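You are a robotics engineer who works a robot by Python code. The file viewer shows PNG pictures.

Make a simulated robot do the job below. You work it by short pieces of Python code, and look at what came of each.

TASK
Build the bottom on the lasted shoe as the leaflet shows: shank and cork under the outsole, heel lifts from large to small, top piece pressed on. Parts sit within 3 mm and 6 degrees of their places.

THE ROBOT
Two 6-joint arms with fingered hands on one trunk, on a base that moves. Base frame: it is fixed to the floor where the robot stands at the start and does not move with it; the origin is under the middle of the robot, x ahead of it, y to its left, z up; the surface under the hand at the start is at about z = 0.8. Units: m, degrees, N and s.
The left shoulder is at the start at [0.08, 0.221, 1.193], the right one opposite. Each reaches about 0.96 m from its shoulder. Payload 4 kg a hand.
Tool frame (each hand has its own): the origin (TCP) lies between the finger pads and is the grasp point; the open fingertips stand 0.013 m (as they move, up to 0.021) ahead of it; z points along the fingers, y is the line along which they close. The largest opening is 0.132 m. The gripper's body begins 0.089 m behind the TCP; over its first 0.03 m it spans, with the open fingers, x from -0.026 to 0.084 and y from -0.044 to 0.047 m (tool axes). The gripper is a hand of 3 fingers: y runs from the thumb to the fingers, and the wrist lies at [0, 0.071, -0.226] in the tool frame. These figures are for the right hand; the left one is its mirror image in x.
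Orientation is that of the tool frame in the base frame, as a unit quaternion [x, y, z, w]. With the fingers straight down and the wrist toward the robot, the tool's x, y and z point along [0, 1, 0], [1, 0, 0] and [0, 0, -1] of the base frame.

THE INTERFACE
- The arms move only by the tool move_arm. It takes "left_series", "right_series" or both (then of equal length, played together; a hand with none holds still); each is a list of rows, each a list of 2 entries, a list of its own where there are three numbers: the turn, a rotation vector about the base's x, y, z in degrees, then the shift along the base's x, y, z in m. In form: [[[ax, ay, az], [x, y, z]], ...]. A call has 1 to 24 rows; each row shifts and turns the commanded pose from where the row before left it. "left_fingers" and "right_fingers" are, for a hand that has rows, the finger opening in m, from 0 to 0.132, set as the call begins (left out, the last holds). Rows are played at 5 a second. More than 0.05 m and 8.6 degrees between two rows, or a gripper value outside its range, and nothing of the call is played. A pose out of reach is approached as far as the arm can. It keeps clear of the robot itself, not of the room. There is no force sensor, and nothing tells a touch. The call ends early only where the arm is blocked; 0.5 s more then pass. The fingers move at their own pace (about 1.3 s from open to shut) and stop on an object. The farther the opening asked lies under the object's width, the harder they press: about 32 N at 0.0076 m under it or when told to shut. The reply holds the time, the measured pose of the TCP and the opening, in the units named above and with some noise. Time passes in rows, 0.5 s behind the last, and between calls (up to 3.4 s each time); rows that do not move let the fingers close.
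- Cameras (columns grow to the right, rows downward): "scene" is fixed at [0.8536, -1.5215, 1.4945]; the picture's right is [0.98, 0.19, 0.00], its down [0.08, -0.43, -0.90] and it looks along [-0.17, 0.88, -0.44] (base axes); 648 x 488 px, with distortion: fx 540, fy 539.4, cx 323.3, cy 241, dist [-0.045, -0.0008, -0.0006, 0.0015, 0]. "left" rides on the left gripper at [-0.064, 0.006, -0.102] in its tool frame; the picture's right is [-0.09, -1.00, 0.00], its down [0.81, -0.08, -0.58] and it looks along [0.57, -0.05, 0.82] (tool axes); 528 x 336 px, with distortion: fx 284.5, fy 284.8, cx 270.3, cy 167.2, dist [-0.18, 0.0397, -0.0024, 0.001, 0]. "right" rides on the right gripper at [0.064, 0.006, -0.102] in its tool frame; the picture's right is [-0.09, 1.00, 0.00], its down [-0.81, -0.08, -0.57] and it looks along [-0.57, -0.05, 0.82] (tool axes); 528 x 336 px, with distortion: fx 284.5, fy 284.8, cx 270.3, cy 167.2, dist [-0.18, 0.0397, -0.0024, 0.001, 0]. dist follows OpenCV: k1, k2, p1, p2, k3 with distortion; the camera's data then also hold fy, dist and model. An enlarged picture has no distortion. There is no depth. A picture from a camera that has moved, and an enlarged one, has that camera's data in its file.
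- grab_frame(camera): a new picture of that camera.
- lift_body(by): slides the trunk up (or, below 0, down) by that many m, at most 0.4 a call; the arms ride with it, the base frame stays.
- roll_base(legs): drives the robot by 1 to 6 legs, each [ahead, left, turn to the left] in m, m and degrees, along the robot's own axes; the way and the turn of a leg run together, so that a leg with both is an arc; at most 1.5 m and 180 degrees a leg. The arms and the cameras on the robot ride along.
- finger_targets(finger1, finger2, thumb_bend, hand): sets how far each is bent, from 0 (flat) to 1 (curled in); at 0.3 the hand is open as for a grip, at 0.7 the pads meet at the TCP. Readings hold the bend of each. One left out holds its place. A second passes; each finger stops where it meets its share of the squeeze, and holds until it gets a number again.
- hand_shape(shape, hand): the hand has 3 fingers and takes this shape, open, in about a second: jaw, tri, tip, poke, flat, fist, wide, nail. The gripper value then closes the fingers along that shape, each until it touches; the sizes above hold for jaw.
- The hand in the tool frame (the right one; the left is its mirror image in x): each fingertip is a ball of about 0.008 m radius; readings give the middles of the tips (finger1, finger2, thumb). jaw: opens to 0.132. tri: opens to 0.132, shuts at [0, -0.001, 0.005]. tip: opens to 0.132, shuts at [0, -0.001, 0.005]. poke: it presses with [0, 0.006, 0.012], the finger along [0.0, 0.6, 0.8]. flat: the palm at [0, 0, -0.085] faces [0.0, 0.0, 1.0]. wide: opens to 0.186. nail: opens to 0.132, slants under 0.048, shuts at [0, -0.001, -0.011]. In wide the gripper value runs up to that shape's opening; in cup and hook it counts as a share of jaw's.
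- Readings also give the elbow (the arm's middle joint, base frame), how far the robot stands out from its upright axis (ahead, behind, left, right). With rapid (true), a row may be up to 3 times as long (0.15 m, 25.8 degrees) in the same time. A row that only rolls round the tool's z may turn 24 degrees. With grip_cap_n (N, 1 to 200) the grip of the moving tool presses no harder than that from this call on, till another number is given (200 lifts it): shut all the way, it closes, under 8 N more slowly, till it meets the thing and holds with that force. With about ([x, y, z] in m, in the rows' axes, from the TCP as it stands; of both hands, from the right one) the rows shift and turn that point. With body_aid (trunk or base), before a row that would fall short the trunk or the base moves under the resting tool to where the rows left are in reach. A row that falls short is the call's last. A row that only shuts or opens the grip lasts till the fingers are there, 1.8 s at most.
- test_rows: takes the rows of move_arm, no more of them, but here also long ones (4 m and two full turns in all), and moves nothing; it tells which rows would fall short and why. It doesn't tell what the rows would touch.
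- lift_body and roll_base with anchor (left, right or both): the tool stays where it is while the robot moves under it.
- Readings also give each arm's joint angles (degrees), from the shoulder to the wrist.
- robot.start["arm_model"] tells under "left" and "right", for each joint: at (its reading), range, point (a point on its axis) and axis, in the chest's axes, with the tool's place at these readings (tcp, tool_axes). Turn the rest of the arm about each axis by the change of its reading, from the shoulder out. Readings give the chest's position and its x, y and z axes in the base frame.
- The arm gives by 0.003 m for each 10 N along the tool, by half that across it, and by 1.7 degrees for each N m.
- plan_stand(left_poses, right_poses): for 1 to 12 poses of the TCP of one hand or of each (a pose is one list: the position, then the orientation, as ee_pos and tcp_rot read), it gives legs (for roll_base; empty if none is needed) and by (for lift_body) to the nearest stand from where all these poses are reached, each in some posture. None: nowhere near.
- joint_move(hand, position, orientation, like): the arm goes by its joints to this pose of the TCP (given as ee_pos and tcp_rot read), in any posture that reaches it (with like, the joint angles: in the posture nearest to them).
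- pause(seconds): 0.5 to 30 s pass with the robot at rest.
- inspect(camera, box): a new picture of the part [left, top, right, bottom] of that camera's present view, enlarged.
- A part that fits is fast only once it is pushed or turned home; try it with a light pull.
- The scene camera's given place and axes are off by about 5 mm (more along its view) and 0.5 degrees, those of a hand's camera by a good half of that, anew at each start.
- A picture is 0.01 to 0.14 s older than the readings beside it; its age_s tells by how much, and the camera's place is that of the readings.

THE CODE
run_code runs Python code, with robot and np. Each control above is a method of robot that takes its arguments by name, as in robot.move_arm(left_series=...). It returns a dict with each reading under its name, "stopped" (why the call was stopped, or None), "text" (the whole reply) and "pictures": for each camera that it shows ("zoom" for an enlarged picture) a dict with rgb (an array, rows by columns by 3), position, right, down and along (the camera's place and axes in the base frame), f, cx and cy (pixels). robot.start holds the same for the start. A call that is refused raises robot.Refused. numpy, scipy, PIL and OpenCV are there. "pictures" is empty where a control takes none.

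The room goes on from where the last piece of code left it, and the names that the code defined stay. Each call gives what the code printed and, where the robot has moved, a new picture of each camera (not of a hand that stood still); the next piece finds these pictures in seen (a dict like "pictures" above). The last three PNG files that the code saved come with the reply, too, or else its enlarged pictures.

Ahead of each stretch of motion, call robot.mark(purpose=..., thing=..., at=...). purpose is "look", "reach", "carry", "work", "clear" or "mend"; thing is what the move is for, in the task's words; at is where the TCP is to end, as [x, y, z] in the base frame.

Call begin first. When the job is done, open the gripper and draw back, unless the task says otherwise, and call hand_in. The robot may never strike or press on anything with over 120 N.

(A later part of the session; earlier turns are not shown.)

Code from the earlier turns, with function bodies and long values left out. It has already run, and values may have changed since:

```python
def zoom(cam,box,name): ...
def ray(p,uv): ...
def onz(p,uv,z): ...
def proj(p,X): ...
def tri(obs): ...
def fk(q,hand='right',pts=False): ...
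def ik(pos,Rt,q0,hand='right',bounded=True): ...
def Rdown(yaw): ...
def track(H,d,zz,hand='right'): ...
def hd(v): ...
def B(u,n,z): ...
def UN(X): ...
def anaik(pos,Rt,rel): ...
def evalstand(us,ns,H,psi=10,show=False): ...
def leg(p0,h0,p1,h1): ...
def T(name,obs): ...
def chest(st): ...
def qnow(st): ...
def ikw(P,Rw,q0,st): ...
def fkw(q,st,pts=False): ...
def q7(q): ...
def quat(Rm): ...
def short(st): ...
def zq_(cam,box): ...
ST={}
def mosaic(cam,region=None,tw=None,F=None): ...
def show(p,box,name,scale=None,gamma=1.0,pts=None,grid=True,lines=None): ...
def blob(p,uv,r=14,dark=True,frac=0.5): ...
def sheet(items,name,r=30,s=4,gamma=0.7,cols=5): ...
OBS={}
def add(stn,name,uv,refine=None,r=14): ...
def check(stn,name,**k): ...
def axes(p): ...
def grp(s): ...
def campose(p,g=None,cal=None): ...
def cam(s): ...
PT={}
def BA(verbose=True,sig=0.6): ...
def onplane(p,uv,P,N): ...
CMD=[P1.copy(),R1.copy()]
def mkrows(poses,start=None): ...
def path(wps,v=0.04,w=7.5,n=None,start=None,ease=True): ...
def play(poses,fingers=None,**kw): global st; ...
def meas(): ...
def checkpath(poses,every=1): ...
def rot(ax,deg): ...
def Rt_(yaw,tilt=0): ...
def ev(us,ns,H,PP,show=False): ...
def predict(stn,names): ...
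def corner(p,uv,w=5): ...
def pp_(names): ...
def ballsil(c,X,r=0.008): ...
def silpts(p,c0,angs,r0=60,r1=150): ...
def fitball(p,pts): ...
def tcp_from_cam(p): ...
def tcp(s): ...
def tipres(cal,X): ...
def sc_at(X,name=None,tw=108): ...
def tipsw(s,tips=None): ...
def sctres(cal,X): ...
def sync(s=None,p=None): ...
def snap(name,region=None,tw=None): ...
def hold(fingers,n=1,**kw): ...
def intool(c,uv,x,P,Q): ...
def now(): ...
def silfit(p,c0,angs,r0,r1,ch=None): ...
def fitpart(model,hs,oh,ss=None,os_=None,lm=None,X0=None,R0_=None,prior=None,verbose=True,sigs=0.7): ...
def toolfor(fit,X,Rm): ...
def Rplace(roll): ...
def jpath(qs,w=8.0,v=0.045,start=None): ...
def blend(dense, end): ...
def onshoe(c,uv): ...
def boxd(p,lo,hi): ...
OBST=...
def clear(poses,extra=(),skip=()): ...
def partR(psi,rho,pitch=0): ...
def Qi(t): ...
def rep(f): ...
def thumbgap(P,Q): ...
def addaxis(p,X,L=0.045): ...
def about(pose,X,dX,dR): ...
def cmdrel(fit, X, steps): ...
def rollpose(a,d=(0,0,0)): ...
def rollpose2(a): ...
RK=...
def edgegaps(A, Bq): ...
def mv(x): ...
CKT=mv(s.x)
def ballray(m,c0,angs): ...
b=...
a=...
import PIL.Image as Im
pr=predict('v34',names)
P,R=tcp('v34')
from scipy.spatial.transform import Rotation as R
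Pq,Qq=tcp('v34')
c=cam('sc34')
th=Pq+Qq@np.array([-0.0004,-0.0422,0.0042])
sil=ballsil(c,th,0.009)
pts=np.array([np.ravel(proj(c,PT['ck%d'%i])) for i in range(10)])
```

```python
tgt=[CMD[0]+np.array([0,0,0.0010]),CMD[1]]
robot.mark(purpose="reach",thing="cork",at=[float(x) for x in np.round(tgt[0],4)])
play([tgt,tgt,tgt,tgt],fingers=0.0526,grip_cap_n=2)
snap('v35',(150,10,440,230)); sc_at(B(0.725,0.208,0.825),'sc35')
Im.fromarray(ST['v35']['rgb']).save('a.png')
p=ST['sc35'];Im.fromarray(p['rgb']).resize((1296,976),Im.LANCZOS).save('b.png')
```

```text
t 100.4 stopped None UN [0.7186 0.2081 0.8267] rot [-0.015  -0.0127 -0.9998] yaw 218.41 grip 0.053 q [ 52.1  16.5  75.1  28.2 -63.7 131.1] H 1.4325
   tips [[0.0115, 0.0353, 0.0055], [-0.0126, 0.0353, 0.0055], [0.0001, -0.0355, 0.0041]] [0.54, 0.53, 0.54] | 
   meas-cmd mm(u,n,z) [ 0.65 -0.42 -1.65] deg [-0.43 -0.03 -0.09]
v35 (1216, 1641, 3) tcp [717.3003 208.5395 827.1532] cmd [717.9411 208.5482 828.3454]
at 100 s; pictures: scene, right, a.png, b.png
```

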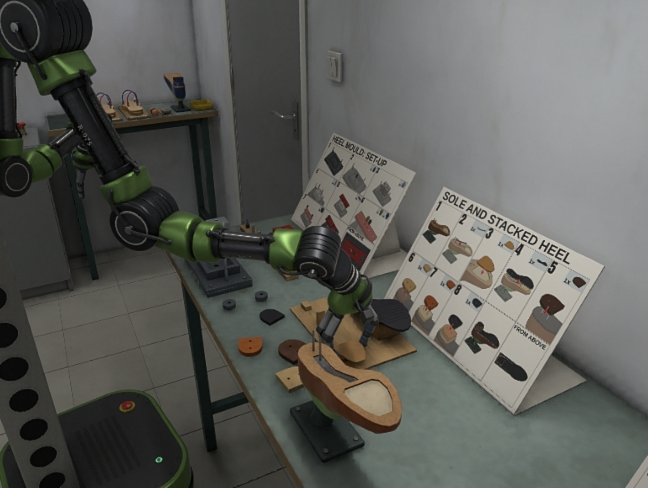

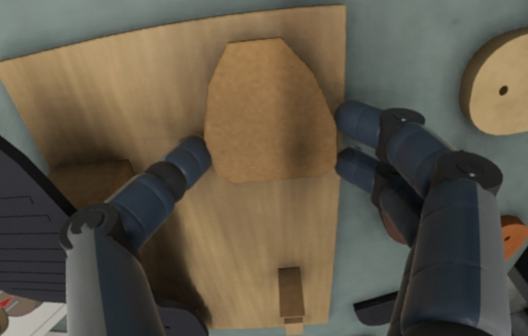

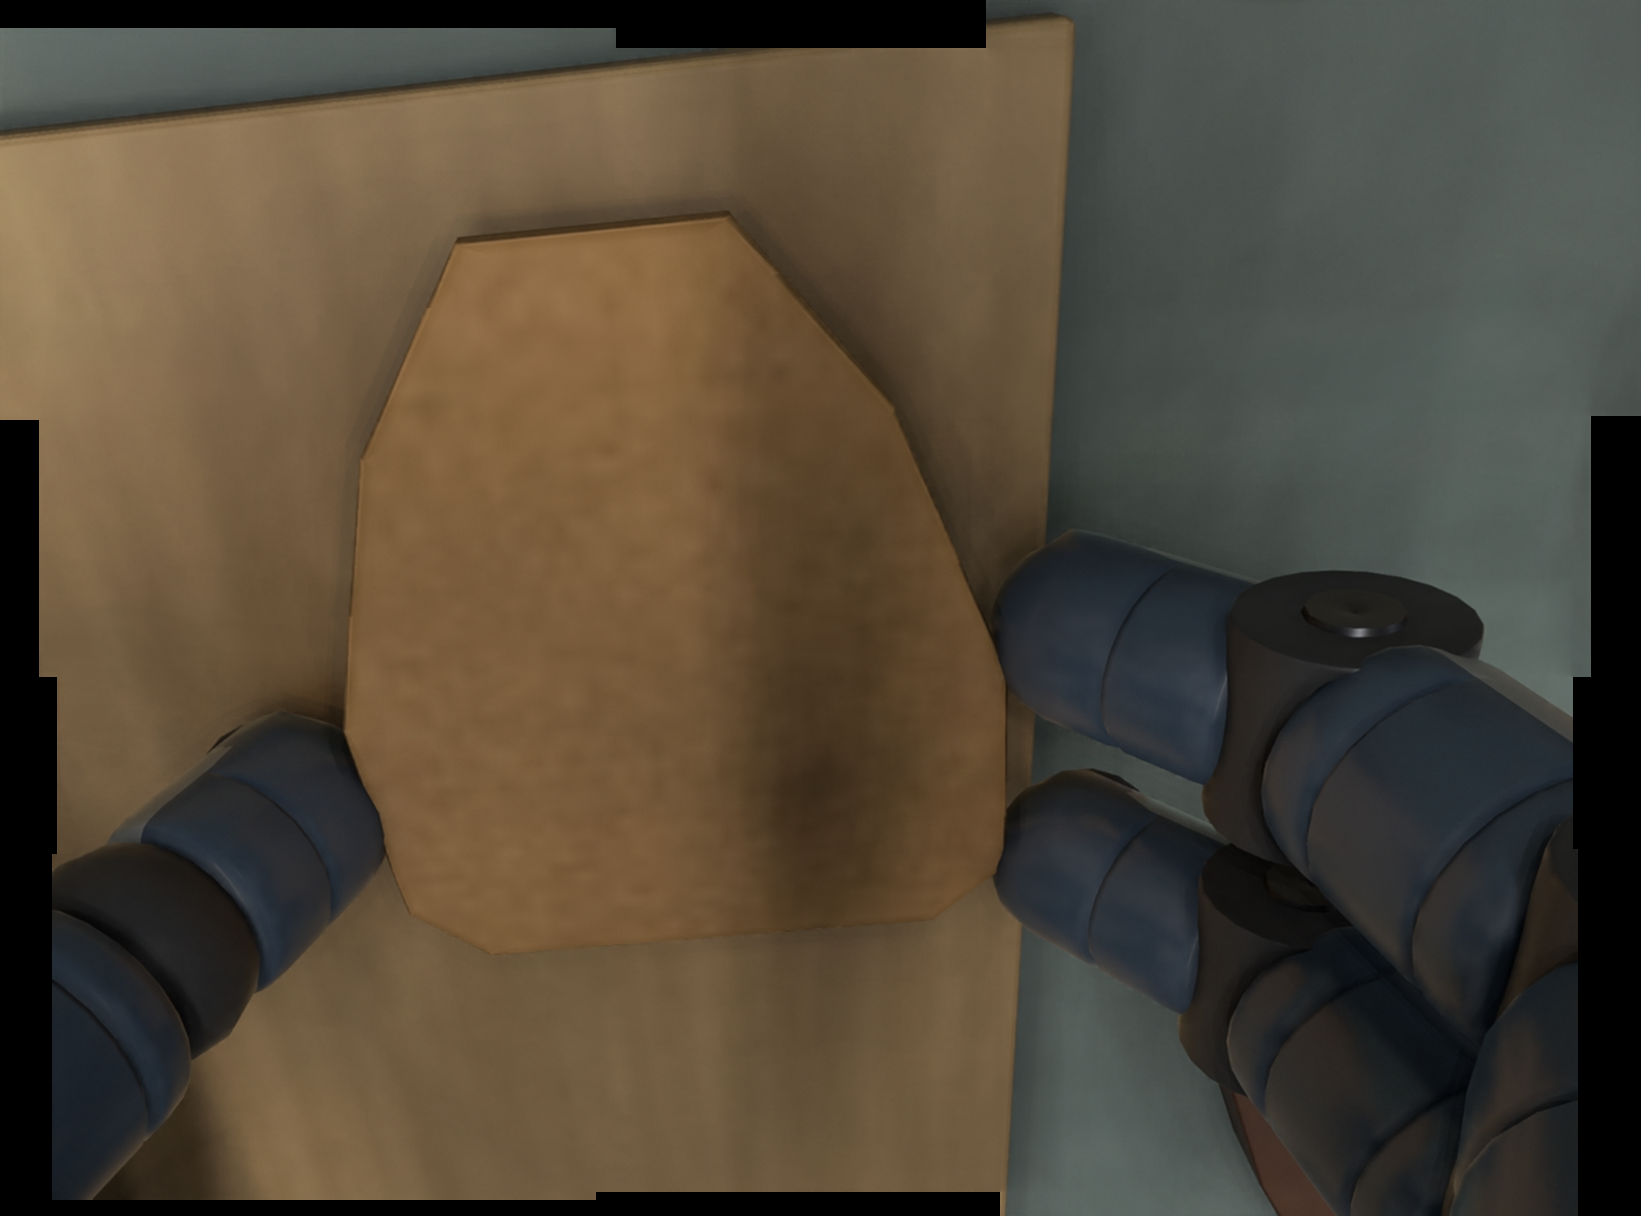

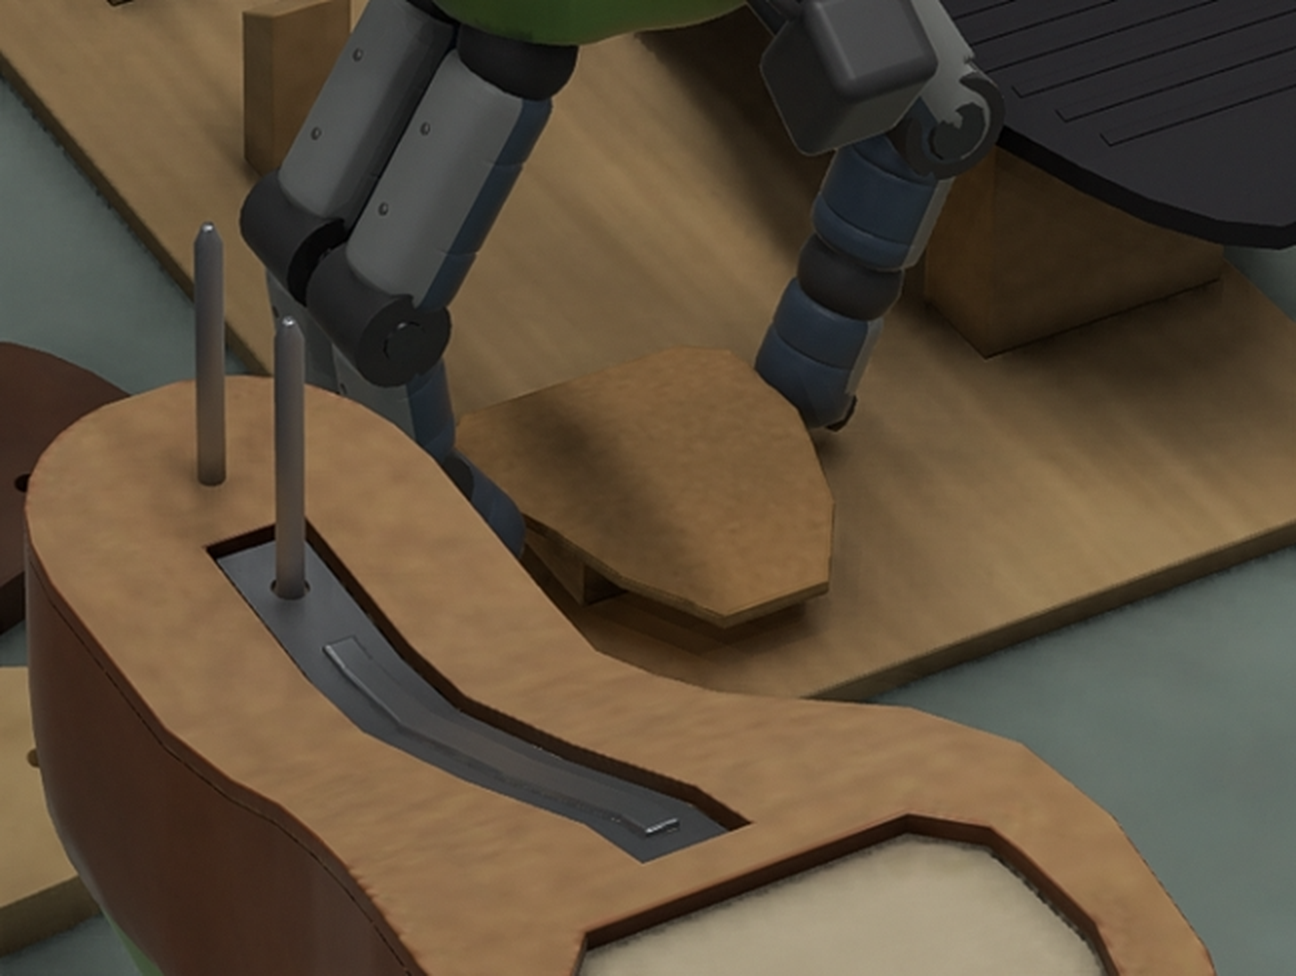

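```python
robot.mark(purpose="carry",thing="cork",at=[float(x) for x in np.round(B(0.9865,0.0772,0.993),4)])
ps=[[CMD[0]+np.array([0,0,dz]),CMD[1]] for dz in (0.002,0.005,0.007)]
play(ps)
snap('v36',(150,10,440,230)); sc_at(B(0.725,0.208,0.825),'sc36')
Im.fromarray(ST['v36']['rgb']).save('a.png')
p=ST['sc36'];Im.fromarray(p['rgb']).resize((1296,976),Im.LANCZOS).save('b.png')
```

```text
t 101.5 stopped None UN [0.7175 0.2076 0.8349] rot [-0.015  -0.0127 -0.9998] yaw 218.41 grip 0.0525 q [ 52.1  16.4  76.7  27.9 -64.9 131.9] H 1.4325
   tips [[0.0121, 0.0348, 0.0056], [-0.0126, 0.0353, 0.0055], [0.0001, -0.0355, 0.0041]] [0.54, 0.53, 0.54] | 
   meas-cmd mm(u,n,z) [-0.43 -0.96 -0.45] deg [-0.43 -0.03 -0.09]
v36 (1216, 1641, 3) tcp [717.1313 208.4694 834.8685] cmd [717.9411 208.5482 835.3454]
at 102 s; pictures: scene, right, a.png, b.png
```

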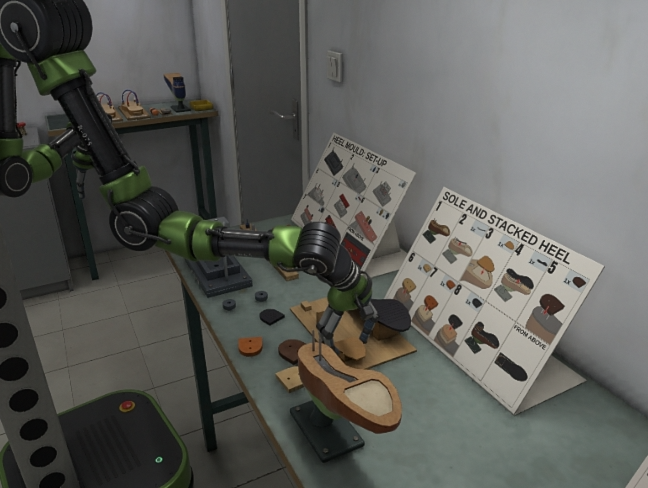

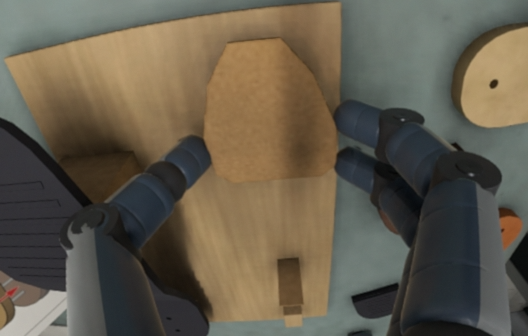

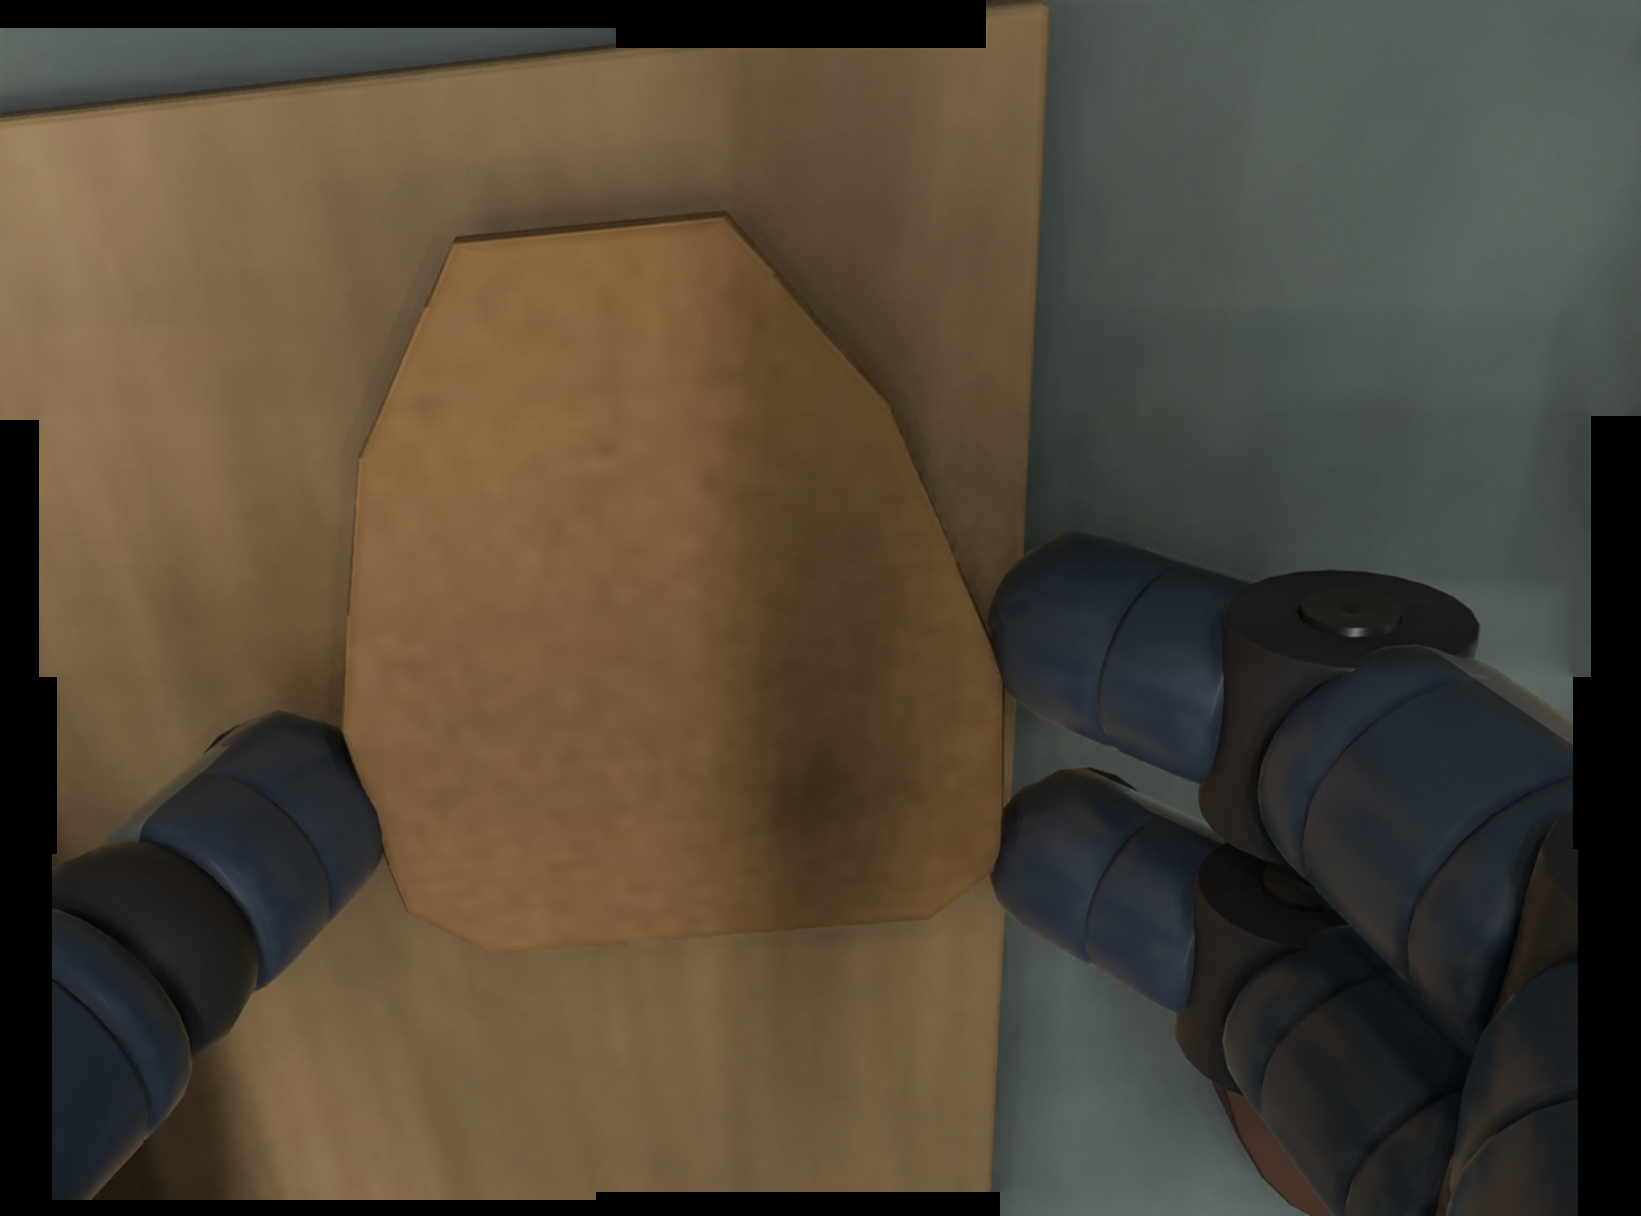

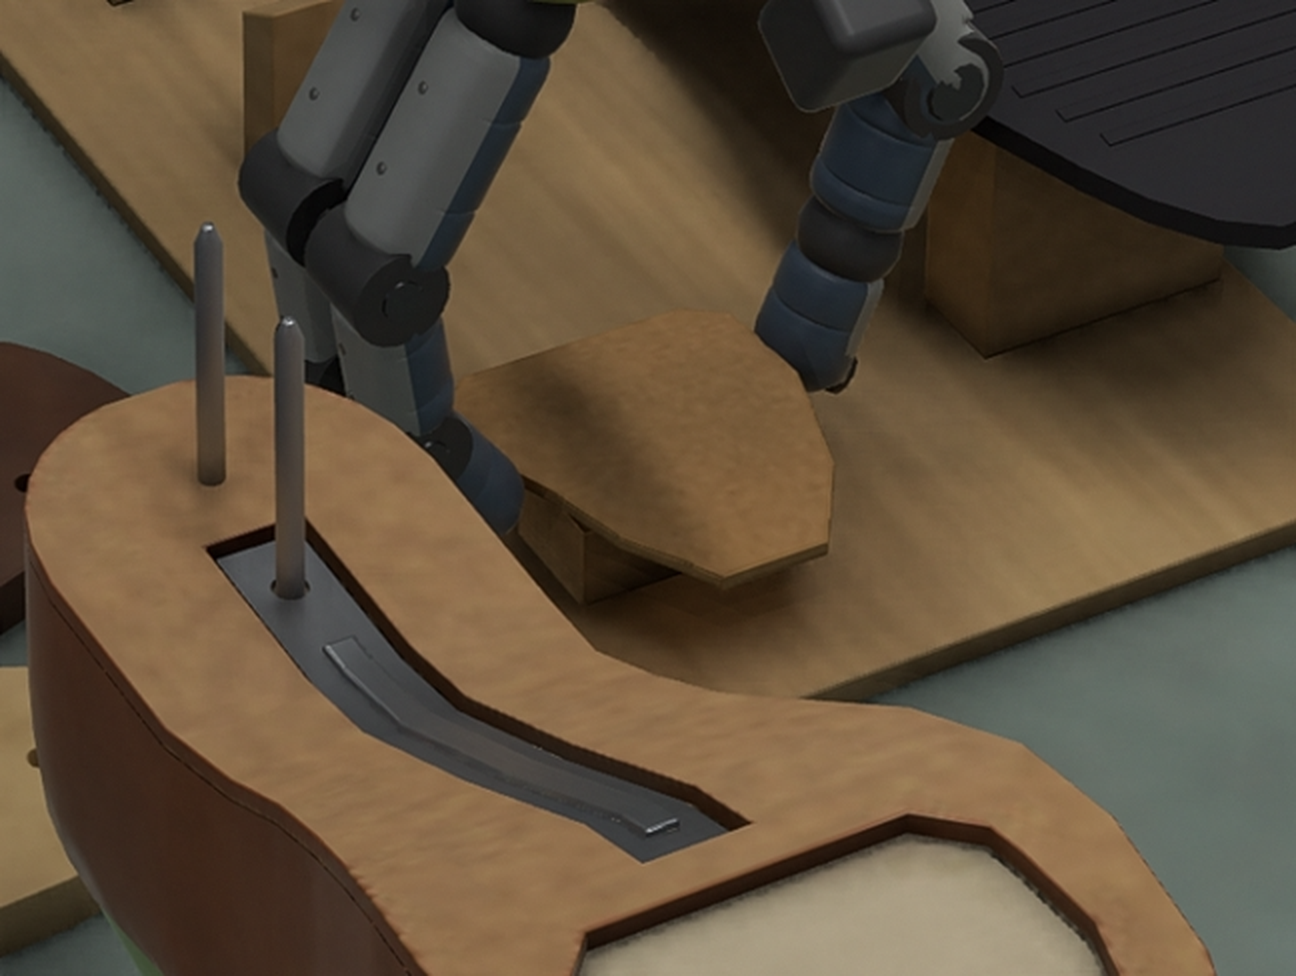

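```python
print(OBST)
Rk=CMD[1]
hov=B(0.7179+0.2685,0.2085-0.1314,1.002)
wps=[[B(0.722,0.206,0.875),Rk],[B(0.775,0.200,0.965),Rk],[B(0.870,0.160,1.020),Rk],[B(0.960,0.095,1.020),Rk],[hov,Rk]]
ps=path(wps,v=0.028)
print(len(ps))
for q in ps: print(np.round(UN(q[0])*1000,1))
print(clear(ps))
print(checkpath(ps,every=3))
```

```text
{'bench': ((0, 0, 0.7), (2, 0.7, 0.8005)), 'heel': ((0.8, 0.046, 0.8), (0.885, 0.105, 0.941)), 'waist': ((0.885, 0.044, 0.8), (0.92, 0.106, 0.957)), 'fore': ((0.92, 0.03, 0.8), (1.05, 0.125, 0.98)), 'pins': ((0.826, 0.073, 0.8), (0.855, 0.078, 0.982)), 'post': ((0.594, 0.2, 0.8), (0.607, 0.216, 0.838)), 'sole': ((0.5, 0.26, 0.8), (0.76, 0.37, 0.87)), 'pegs': ((0.05, 0.22, 0.8), (0.387, 0.256, 0.832)), 'mould': ((0.17, 0.02, 0.8), (0.37, 0.14, 0.9))}
17
[718.7 208.  850. ]
[721.8 205.9 875.5]
[729.4 204.4 900.3]
[742.5 203.7 924.7]
[758.6 202.7 946.9]
[775.  199.9 965.3]
[793.3 194.6 982. ]
[814.9 187.  998.2]
[ 837.9  177.4 1011.5]
[ 860.3  165.8 1019.1]
[ 881.   152.3 1020. ]
[ 902.4  137.  1020. ]
[ 924.2  120.8 1020. ]
[ 945.5  105.1 1020. ]
[ 965.5   90.9 1018.7]
[ 979.7   81.4 1008. ]
[ 986.1   77.1 1002. ]
{'bench': (0.034, 0, (0, -0.009, 0.004)), 'heel': (0.065, 3, (0.012, 0.04, -0.038)), 'waist': (0.049, 12, (-0.012, 0.008, 0.005)), 'fore': (0.007, 16, (0, -0.009, 0.004)), 'pins': (0.056, 11, (-0.012, 0.026, -0.007)), 'post': (0.09, 0, (-0.012, 0.008, 0.005)), 'sole': (0.014, 0, (0, -0.031, -0.035)), 'pegs': (0.311, 0, (-0.012, 0.008, 0.005)), 'mould': (0.315, 0, (0, 0, -0.125))}
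0 [0.7187 0.208  0.85  ] [ 52.  17.  79.  28. -67. 133.] err 0.0 margin 39.3
3 [0.7425 0.2037 0.9247] [ 54.  20.  87.  27. -78. 136.] err 0.0 margin 36.0
6 [0.7933 0.1946 0.982 ] [ 59.  27.  86.  29. -85. 135.] err 0.0 margin 30.0
9 [0.8603 0.1658 1.0191] [ 66.  34.  80.  32. -89. 131.] err 0.0 margin 25.6
12 [0.9242 0.1208 1.02  ] [ 73.  39.  71.  34. -90. 123.] err 0.0 margin 25.4
15 [0.9797 0.0814 1.008 ] [ 78.  46.  57.  36. -87. 115.] err 0.0 margin 28.3
16 [0.9861 0.0771 1.002 ] [ 79.  46.  55.  36. -86. 113.] err 0.0 margin 28.4
None
at 102 s; pictures: none, as the robot has not moved
```

```python
play(ps)
snap('v37',(120,0,460,260)); sc_at(B(0.995,0.077,0.985),'sc37')
Im.fromarray(ST['v37']['rgb']).save('a.png')
p=ST['sc37'];Im.fromarray(p['rgb']).resize((1296,976),Im.LANCZOS).save('b.png')
```

```text
t 105.4 stopped None UN [0.986  0.0763 1.002 ] rot [-0.0088 -0.0091 -0.9999] yaw 218.56 grip 0.0525 q [ 78.8  46.   55.5  36.4 -86.1 113.3] H 1.4323
   tips [[0.0114, 0.0349, 0.0051], [-0.0126, 0.0353, 0.0055], [-0.0005, -0.0362, 0.0049]] [0.54, 0.53, 0.54] | 
   meas-cmd mm(u,n,z) [-0.09 -0.75  0.  ] deg [-0.02 -0.09  0.06]
v37 (1470, 1972, 3) tcp [ 985.1388   77.9555 1000.6339] cmd [ 986.0725   77.0744 1002.    ]
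at 105 s; pictures: scene, right, a.png, b.png
```

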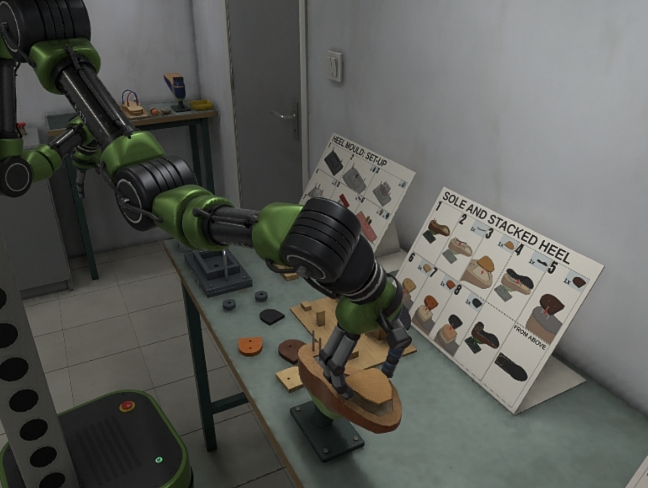

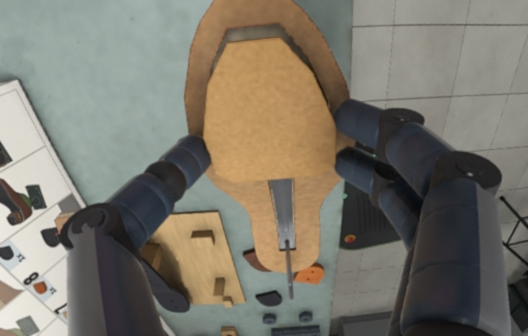

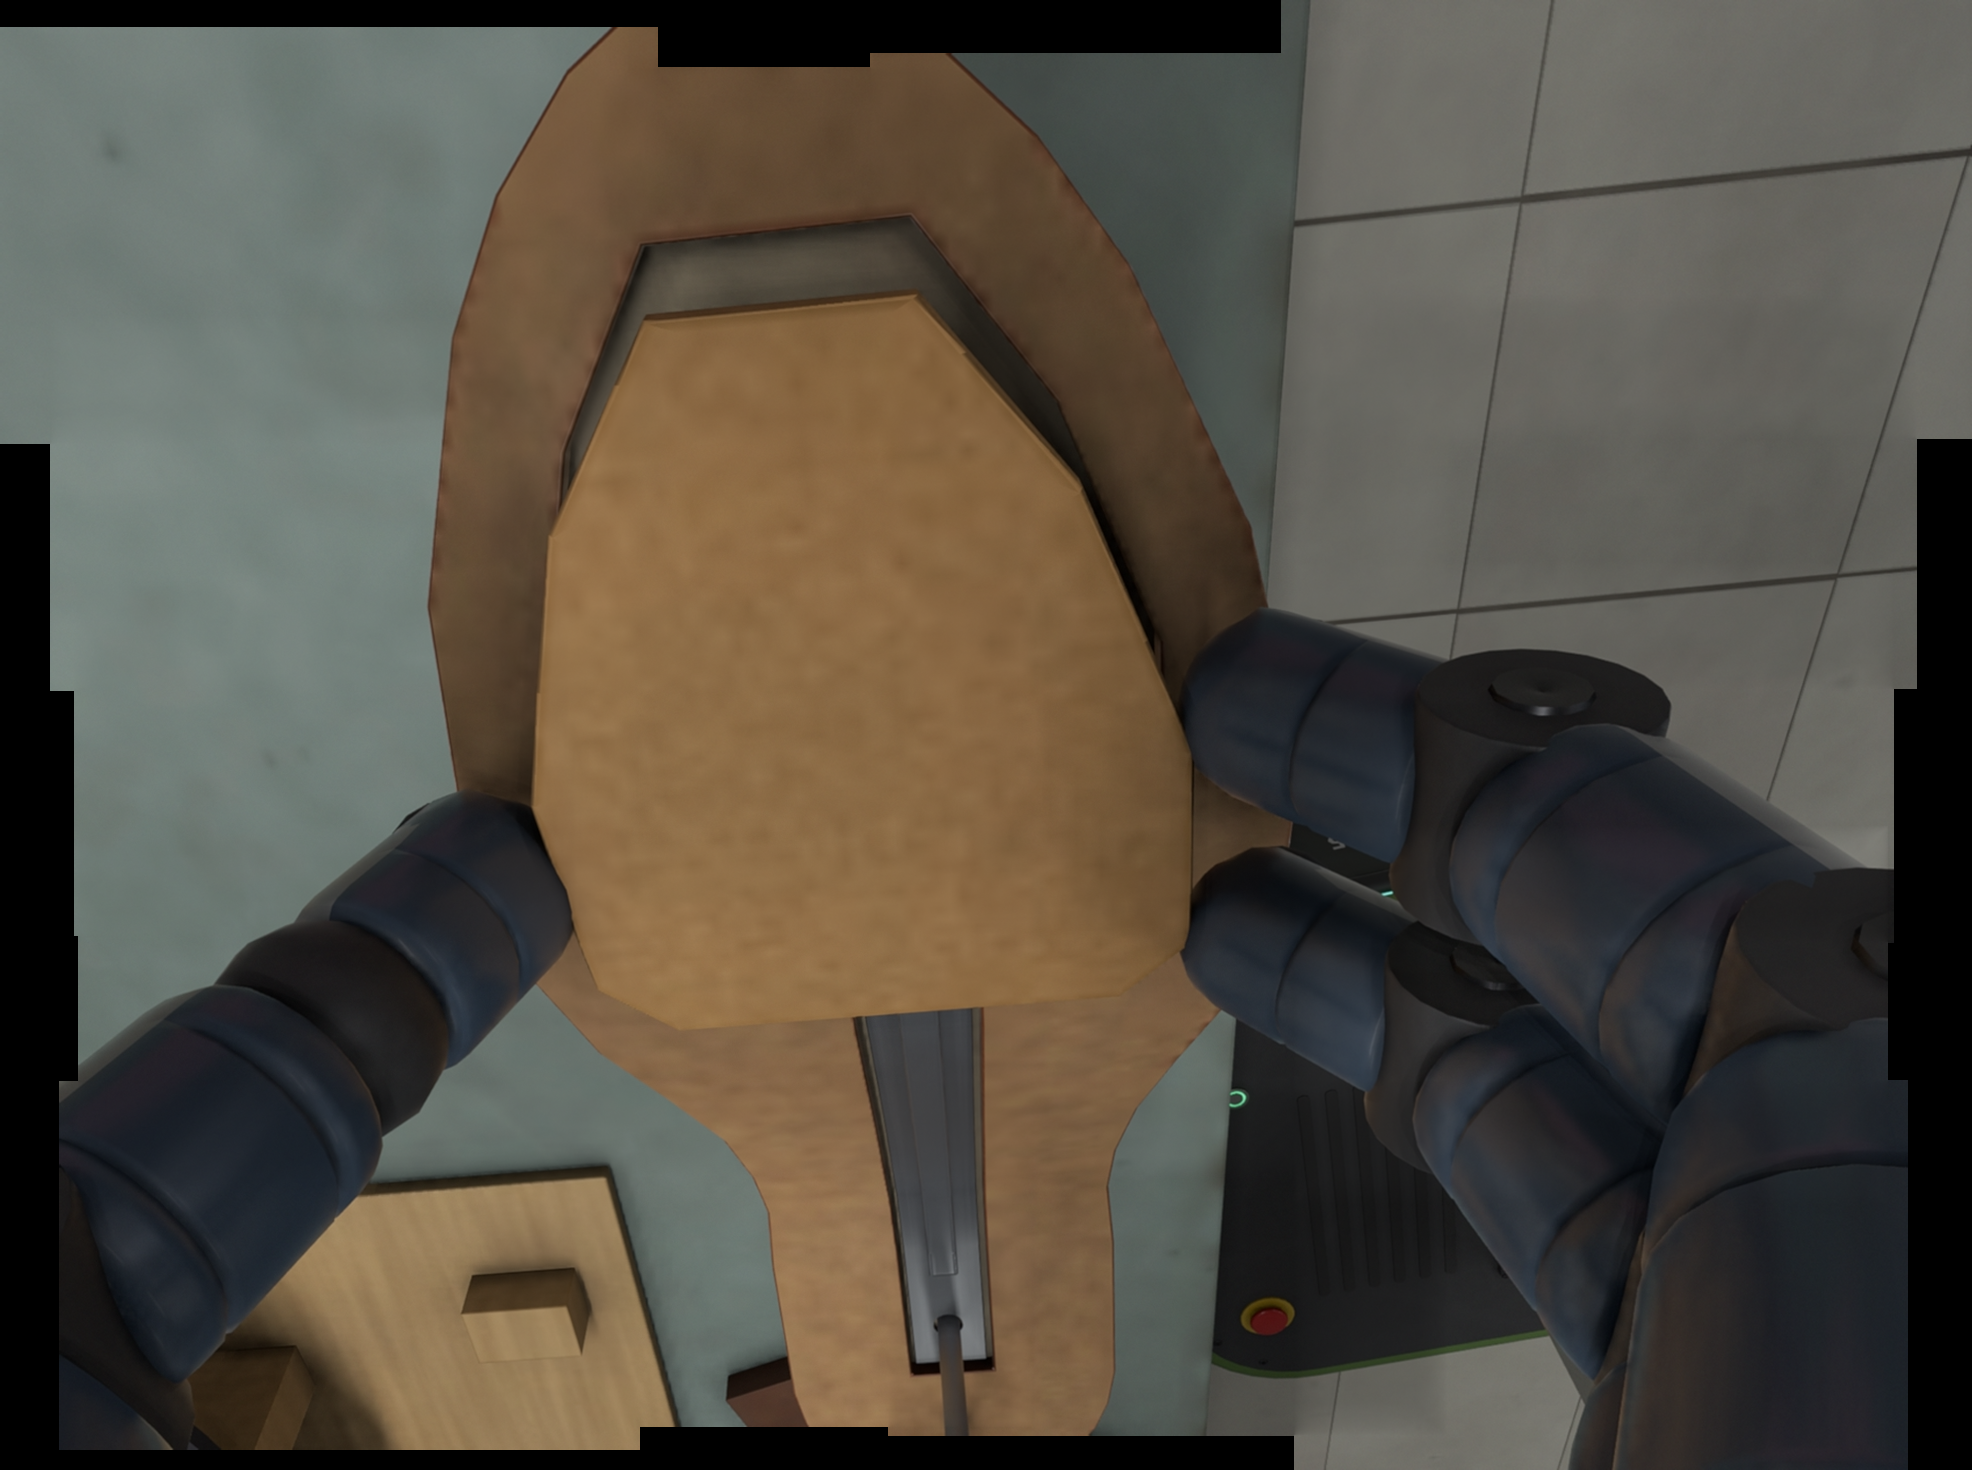

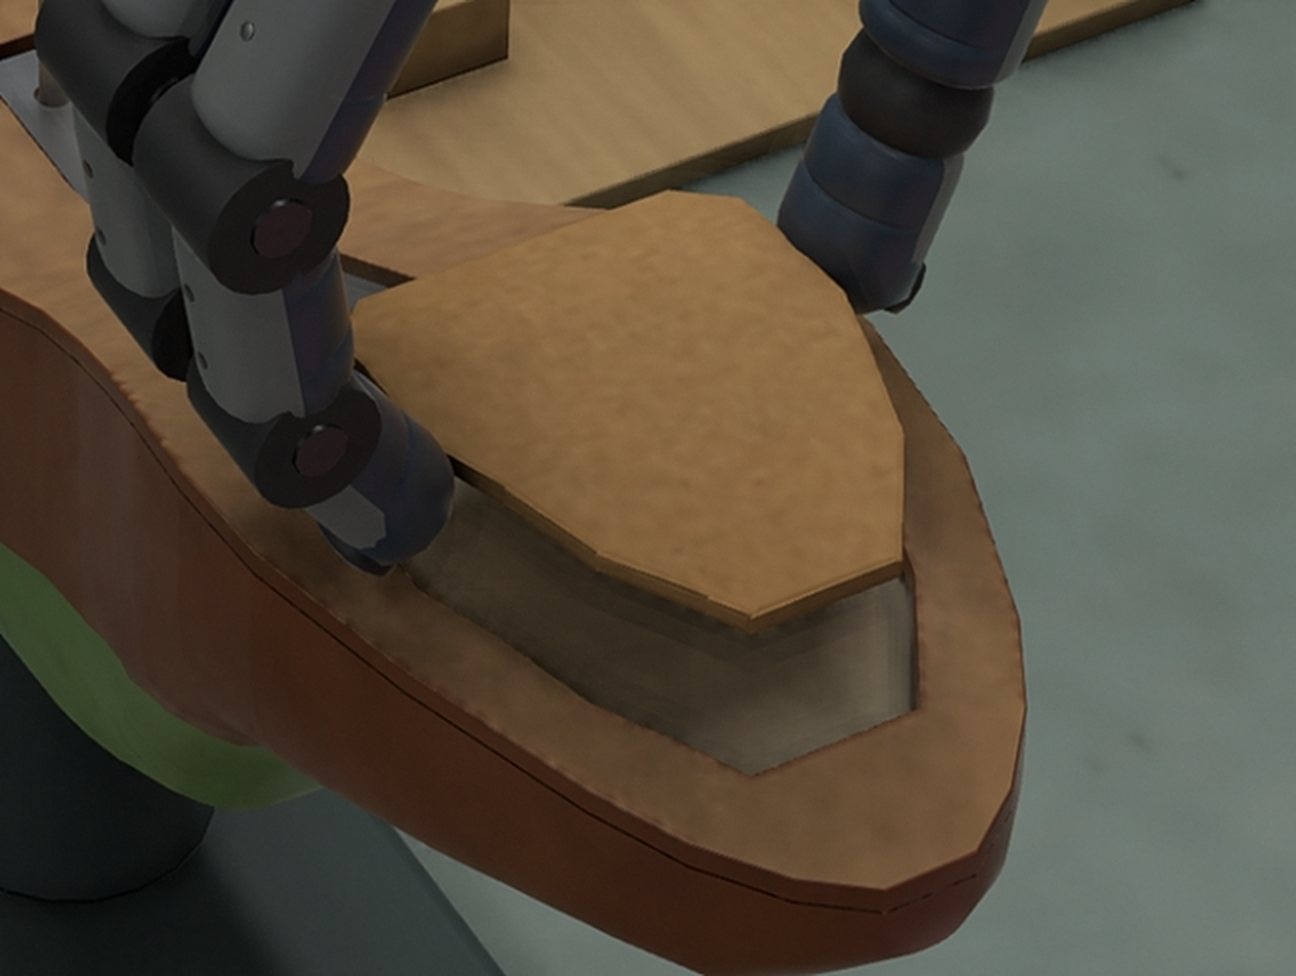

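```python
pr=predict('v37',['rk%d'%i for i in range(10)]+['slHa','slHb'])
print({k:np.round(v,1) for k,v in pr.items()})
c=cam('sc37')
print({k:np.round(np.ravel(proj(c,PT[k])),1) for k in ['rk%d'%i for i in range(10)]})
for k,v in dict(rk0=(641,244),rk1=(911,214),rk2=(1060,402),rk3=(1161,637),rk9=(564,447)).items(): add('v37',k,v)
a,b=(912,1374),(995,1369)
if np.linalg.norm(pr['slHa']-a)<np.linalg.norm(pr['slHa']-b): add('v37','slHa',a);add('v37','slHb',b)
else: add('v37','slHa',b);add('v37','slHb',a)
check('v37','a.png')
oh=dict(ck0=(645,321),ck1=(917,296),ck2=(1082,488),ck3=(1193,759),ck5=(1121,994),ck6=(678,1029),ck7=(598,989),ck8=(533,806),ck9=(550,537))
import inspect as _i
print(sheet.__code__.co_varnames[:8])
show(ST['sc37'],(160,80,480,400),'b.png',scale=4,gamma=0.7,pts=np.array([np.ravel(proj(c,PT['rk%d'%i])) for i in range(10)]))
```

```text
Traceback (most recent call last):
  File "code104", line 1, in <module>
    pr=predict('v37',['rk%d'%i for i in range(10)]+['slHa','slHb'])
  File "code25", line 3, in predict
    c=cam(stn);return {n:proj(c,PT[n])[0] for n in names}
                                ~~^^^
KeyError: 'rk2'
at 105 s; pictures: none, as the robot has not moved
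```

```python
for k in ['rk%d'%i for i in range(10)]:
    print(k, list(OBS[k].keys()), np.round(UN(PT[k])*1000,1) if k in PT else None)
print(type(RK)); 
try:
    for k in RK: print(k, np.round(UN(RK[k])*1000,1) if isinstance(RK,dict) else np.round(UN(k)*1000,1))
except Exception as e: print(e, RK)
print(type(CKT)); print(CKT)
```

```text
rk0 ['sc0', 'v32'] [1033.    91.4  972.7]
rk1 ['sc0', 'v32'] [1032.9   69.2  972.5]
rk2 ['sc0'] None
rk3 ['sc0'] None
rk4 ['sc0'] None
rk5 ['sc0', 'v7', 'v32'] [968.2  54.3 976.5]
rk6 ['sc0', 'v7', 'v32'] [968.5  98.8 976.6]
rk7 ['sc0', 'v7', 'v32'] [975.8 105.7 977.5]
rk8 ['sc0', 'v32'] [995.7 107.2 978.1]
rk9 ['sc0', 'v32'] [1018.3  100.7  975.8]
<class 'numpy.ndarray'>
[ 0.8418 -0.9706  0.9726] [1033.2   91.6  972.6]
[ 0.8245 -0.9845  0.9724] [1033.2   69.3  972.4]
[ 0.8057 -0.9801  0.9757] [1017.9   57.5  975.7]
[ 0.7847 -0.9686  0.978 ] [995.8  48.4 978. ]
[ 0.7718 -0.9531  0.9774] [975.6  48.  977.4]
[ 0.7722 -0.9435  0.9764] [968.4  54.4 976.4]
[ 0.807  -0.9157  0.9764] [968.7  99.  976.4]
[ 0.817  -0.9171  0.9774] [976.  105.8 977.4]
[ 0.8307 -0.9316  0.978 ] [995.9 107.3 978. ]
[ 0.8398 -0.9534  0.9757] [1018.6  100.8  975.7]
<class 'numpy.ndarray'>
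[[ 0.8398 -0.9702  0.972 ]
 [ 0.8243 -0.9823  0.9723]
 [ 0.8067 -0.9787  0.9747]
 [ 0.7861 -0.9673  0.9766]
 [ 0.773  -0.9522  0.9768]
 [ 0.7744 -0.944   0.9766]
 [ 0.8072 -0.9179  0.9762]
 [ 0.8159 -0.9184  0.9767]
 [ 0.8292 -0.9328  0.9777]
 [ 0.8382 -0.9534  0.9755]]
at 105 s; pictures: none, as the robot has not moved
```

```python
pr=predict('v37',['rk0','rk1','rk9','slHa','slHb'])
print({k:np.round(v,1) for k,v in pr.items()})
c=cam('sc37')
for k,v in dict(rk0=(641,244),rk1=(911,214),rk2=(1060,402),rk3=(1161,637),rk9=(564,447)).items(): add('v37',k,v)
a,b=(912,1374),(995,1369)
if np.linalg.norm(pr['slHa']-a)<np.linalg.norm(pr['slHa']-b): add('v37','slHa',a);add('v37','slHb',b)
else: add('v37','slHa',b);add('v37','slHb',a)
check('v37','a.png')
oh=dict(ck0=(645,321),ck1=(917,296),ck2=(1082,488),ck3=(1193,759),ck5=(1121,994),ck6=(678,1029),ck7=(598,989),ck8=(533,806),ck9=(550,537))
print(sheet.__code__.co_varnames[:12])
show(ST['sc37'],(160,80,480,400),'b.png',scale=4,gamma=0.7,pts=proj(c,RK))
```

```text
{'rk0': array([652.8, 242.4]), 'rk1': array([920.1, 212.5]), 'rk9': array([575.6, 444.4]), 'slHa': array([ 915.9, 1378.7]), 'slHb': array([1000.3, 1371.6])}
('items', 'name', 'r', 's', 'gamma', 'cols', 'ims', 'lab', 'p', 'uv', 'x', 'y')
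at 105 s; pictures: a.png, b.png
```

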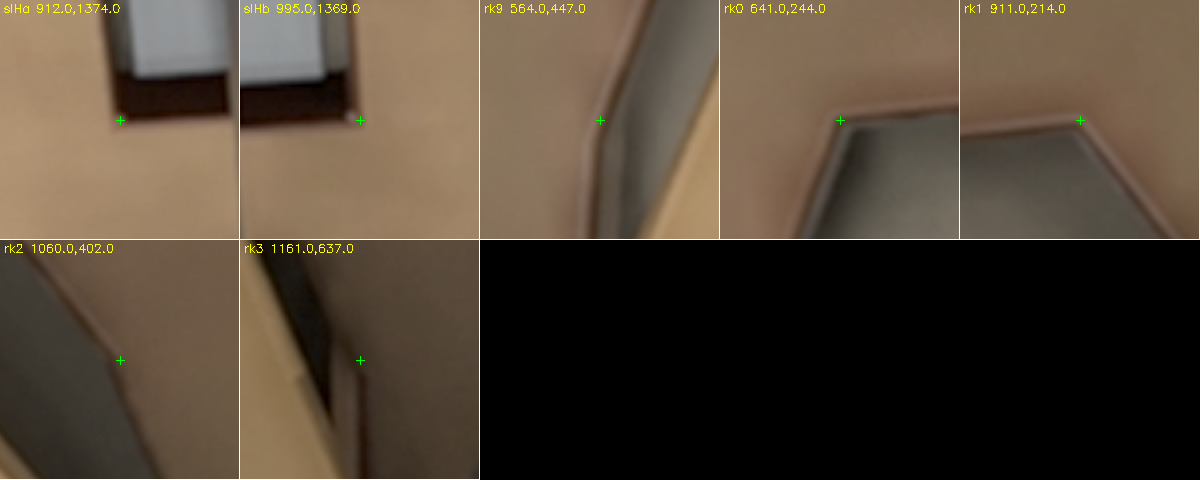

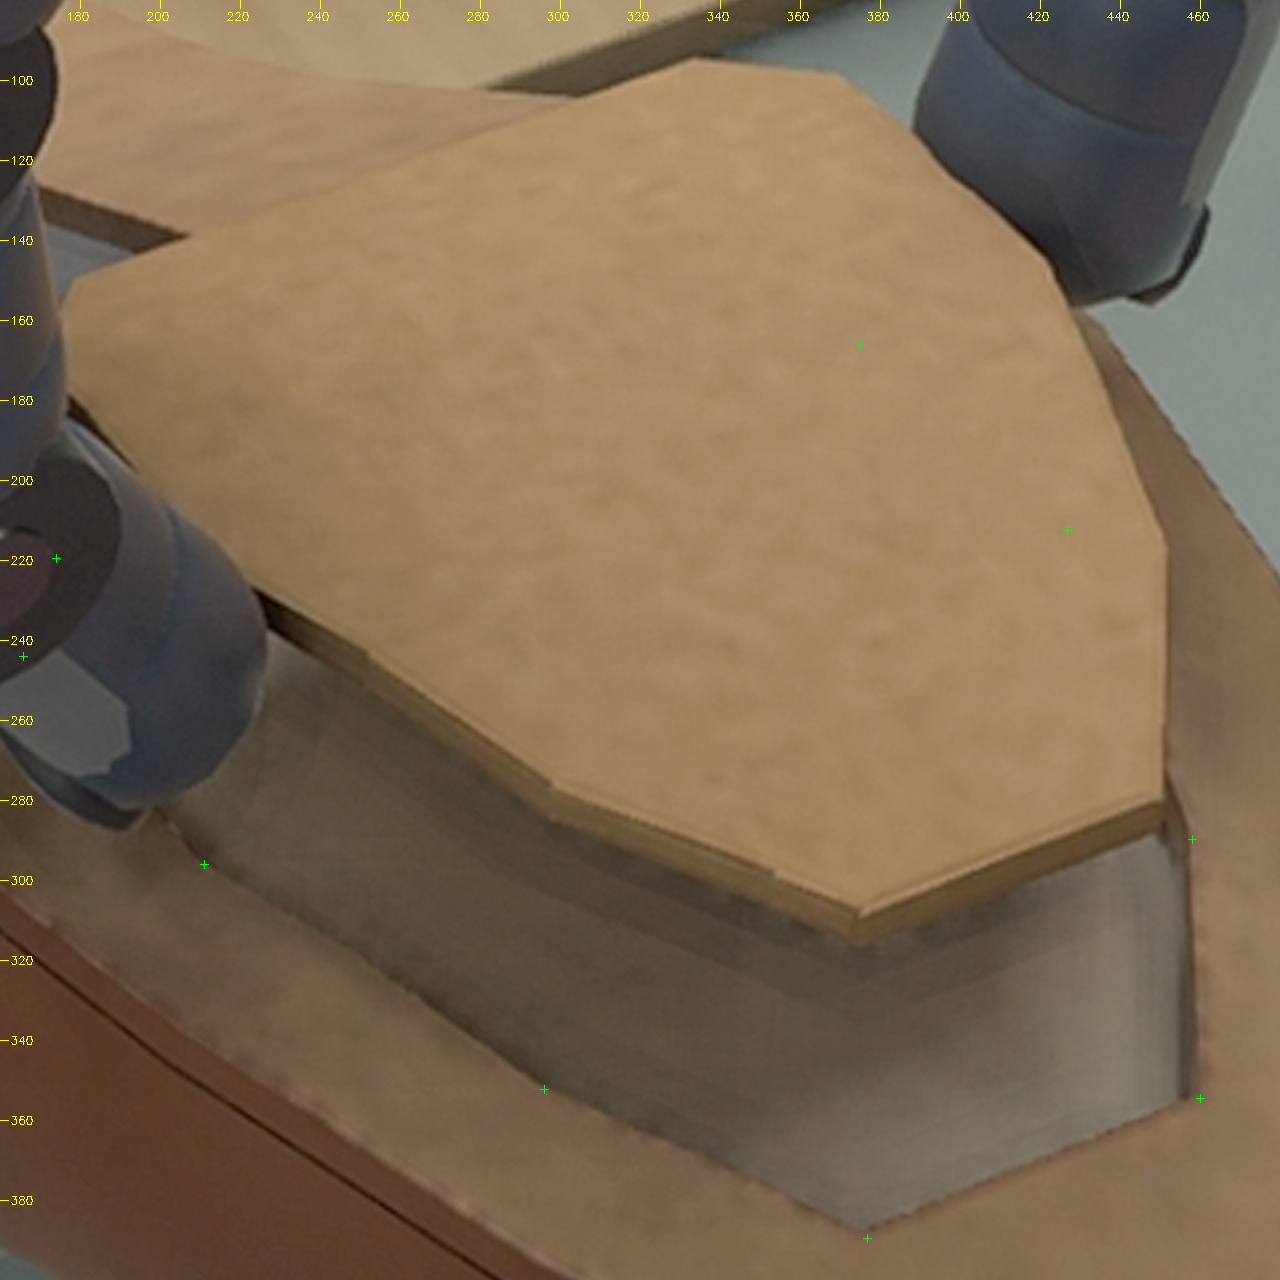

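```python
add('v37','rk2',(1059,402));add('v37','rk3',(1161,639));add('v37','slHa',(911,1374.5))
for k,v in dict(rk1=(376.5,388),rk0=(459,354.3),rk2=(296,352),rk3=(211,296),rk9=(457,289)).items(): add('sc37',k,v)
BA(verbose=True)
for k in ['rk%d'%i for i in range(10)]:
    print(k, np.round(UN(PT[k])*1000,1) if k in PT else None)
C0=np.mean([PT['ck%d'%i] for i in range(10)],0)
CKM={'ck%d'%i:PT['ck%d'%i]-C0 for i in range(10)}
os_=dict(ck1=(375.3,307.5),ck0=(450.7,279),ck2=(298,275.5),ck9=(451.7,215),ck8=(422.5,145.5),ck7=(370,98.3),ck6=(333.5,94),ck5=(179,149.5))
sheet([(k,ST['v37'],v) for k,v in oh.items()],'a.png')
Pq,Qq=tcp('v37'); print(np.round(UN(Pq)*1000,1))
lm={k:OBS[k]['v37'] for k in OBS if 'v37' in OBS[k]}
f37=fitpart(CKM,'v37',oh,'sc37',os_,lm,C0+B(0.2685,-0.1314,0.174),np.eye(3))
for i in range(10): print(i,np.round(UN(f37['X']+f37['R']@CKM['ck%d'%i])*1000,1),np.round(UN(CKT[i])*1000,1))
```

```text
cost 68.8 n 260
mount [-0.79 -0.59  0.4  -0.   -0.01 -0.11] +- [0.25 0.26 0.3  0.06 0.06 0.07]
scene [ 2.57 -3.16 -2.51 -0.51 -0.02  0.11] +- [0.93 1.01 1.17 0.06 0.05 0.08]
  v0 [-0.05 -0.28  0.08 -0.11 -0.   -0.07]
  v1 [-0.16  0.28 -0.14  0.13  0.07 -0.01]
  v2 [ 0.44  0.01 -0.25  0.02  0.02 -0.1 ]
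  v26 [-0.14 -0.03  1.06  0.01 -0.02 -0.  ]
  v3 [ 0.03 -0.48 -0.37  0.02 -0.04  0.1 ]
  v32 [-0.54  0.   -0.2  -0.03  0.07  0.04]
  v33 [ 0.38  0.2  -0.37 -0.09 -0.    0.06]
  v34 [ 0.95  0.15  0.14  0.03 -0.03  0.06]
  v37 [-0.47 -0.52  0.27  0.05  0.1  -0.02]
  v4 [-0.05  0.14  0.01  0.04 -0.09 -0.05]
  v5 [ 0.23  0.05 -0.29 -0.01 -0.06  0.04]
  v7 [ 0.01  0.33 -0.45  0.    0.05  0.01]
  v8 [-0.59  0.08  0.65  0.01  0.06 -0.01]
   sc0 42 rms 0.56 worst rk3 1.5
   sc37 5 rms 0.74 worst rk1 1.1
   sc8 4 rms 0.29 worst s2Ha 0.5
   v0 6 rms 0.3 worst topB 0.4
   v1a 4 rms 0.39 worst slTb 0.7
   v1b 3 rms 0.45 worst tanA 0.6
   v2 38 rms 0.57 worst shHa 1.2
   v26 3 rms 0.29 worst slTa 0.3
   v3 26 rms 0.48 worst shHb 0.8
   v32 9 rms 0.46 worst rk7 0.7
   v33 11 rms 0.72 worst ck4 1.2
   v34 11 rms 0.5 worst ck4 0.9
   v37 7 rms 0.82 worst rk1 1.4
   v4 10 rms 0.49 worst shH 1.3
   v5 4 rms 0.51 worst bdC 0.7
   v7 16 rms 0.39 worst slTa 0.7
   v8 4 rms 0.28 worst bdC 0.5
rk0 [1033.    91.7  972.7]
rk1 [1032.9   69.3  972.6]
rk2 [1017.6   57.7  975.6]
rk3 [995.6  48.7 977.7]
rk4 None
rk5 [968.2  54.5 976.5]
rk6 [968.4  99.  976.6]
rk7 [975.7 105.8 977.5]
rk8 [995.6 107.4 978.1]
rk9 [1018.3  100.9  975.8]
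[ 255.6 -132.2 1000.9]
part [ 267.73 -131.73  997.15] +- [0.04 0.08 0.1 ] rot(roll u,pitch n,yaw) [-0.09 -0.73 50.76] +- [17.33 15.16 11.84]
tcp [ 255.65 -132.23 1001.24] corr [-0.5  -0.58  0.61] [ 0.05 -0.03  0.01] res {'hck0': [-0.6, -0.3], 'hck1': [1.3, 1.3], 'hck2': [0.6, 0.7], 'hck3': [0.8, -6.9], 'hck5': [-0.9, 3.4], 'hck6': [0.7, 0.1], 'hck7': [-0.9, -0.2], 'hck8': [-0.5, 2.6], 'hck9': [-0.7, 0.4], 'lslHa': [-0.2, -0.1], 'lslHb': [-0.0, -0.0], 'lrk9': [1.7, -1.1], 'lrk0': [1.4, -0.1], 'lrk1': [-1.3, 0.2], 'lrk2': [-0.9, -0.5], 'lrk3': [-0.1, 0.5], 'sck1': [-0.4, -1.0], 'sck0': [-0.5, -0.2], 'sck2': [0.2, 0.3], 'sck9': [-0.0, 1.9], 'sck8': [-1.4, -1.6], 'sck7': [0.4, 1.2], 'sck6': [0.2, 1.4], 'sck5': [1.6, -0.7]}
0 [ 301.2 -120.1  994.1] [ 302.  -119.2  972. ]
1 [ 300.8 -139.8  994.3] [ 301.7 -138.9  972.3]
2 [ 286.8 -151.   996.5] [ 287.9 -150.3  974.7]
3 [ 264.8 -159.7  998.4] [ 266.1 -159.1  976.6]
4 [ 245.  -160.1  998. ] [ 246.1 -159.8  976.8]
5 [ 239.5 -153.8  997.8] [ 240.5 -153.6  976.6]
6 [ 240.1 -112.2  997.8] [ 240.9 -111.8  976.2]
7 [ 246.  -105.6  998.4] [ 246.7 -105.3  976.7]
8 [ 265.7 -104.5  999.3] [ 266.3 -104.   977.7]
9 [ 287.4 -110.5  997. ] [ 287.9 -109.9  975.5]
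at 105 s; pictures: a.png
```

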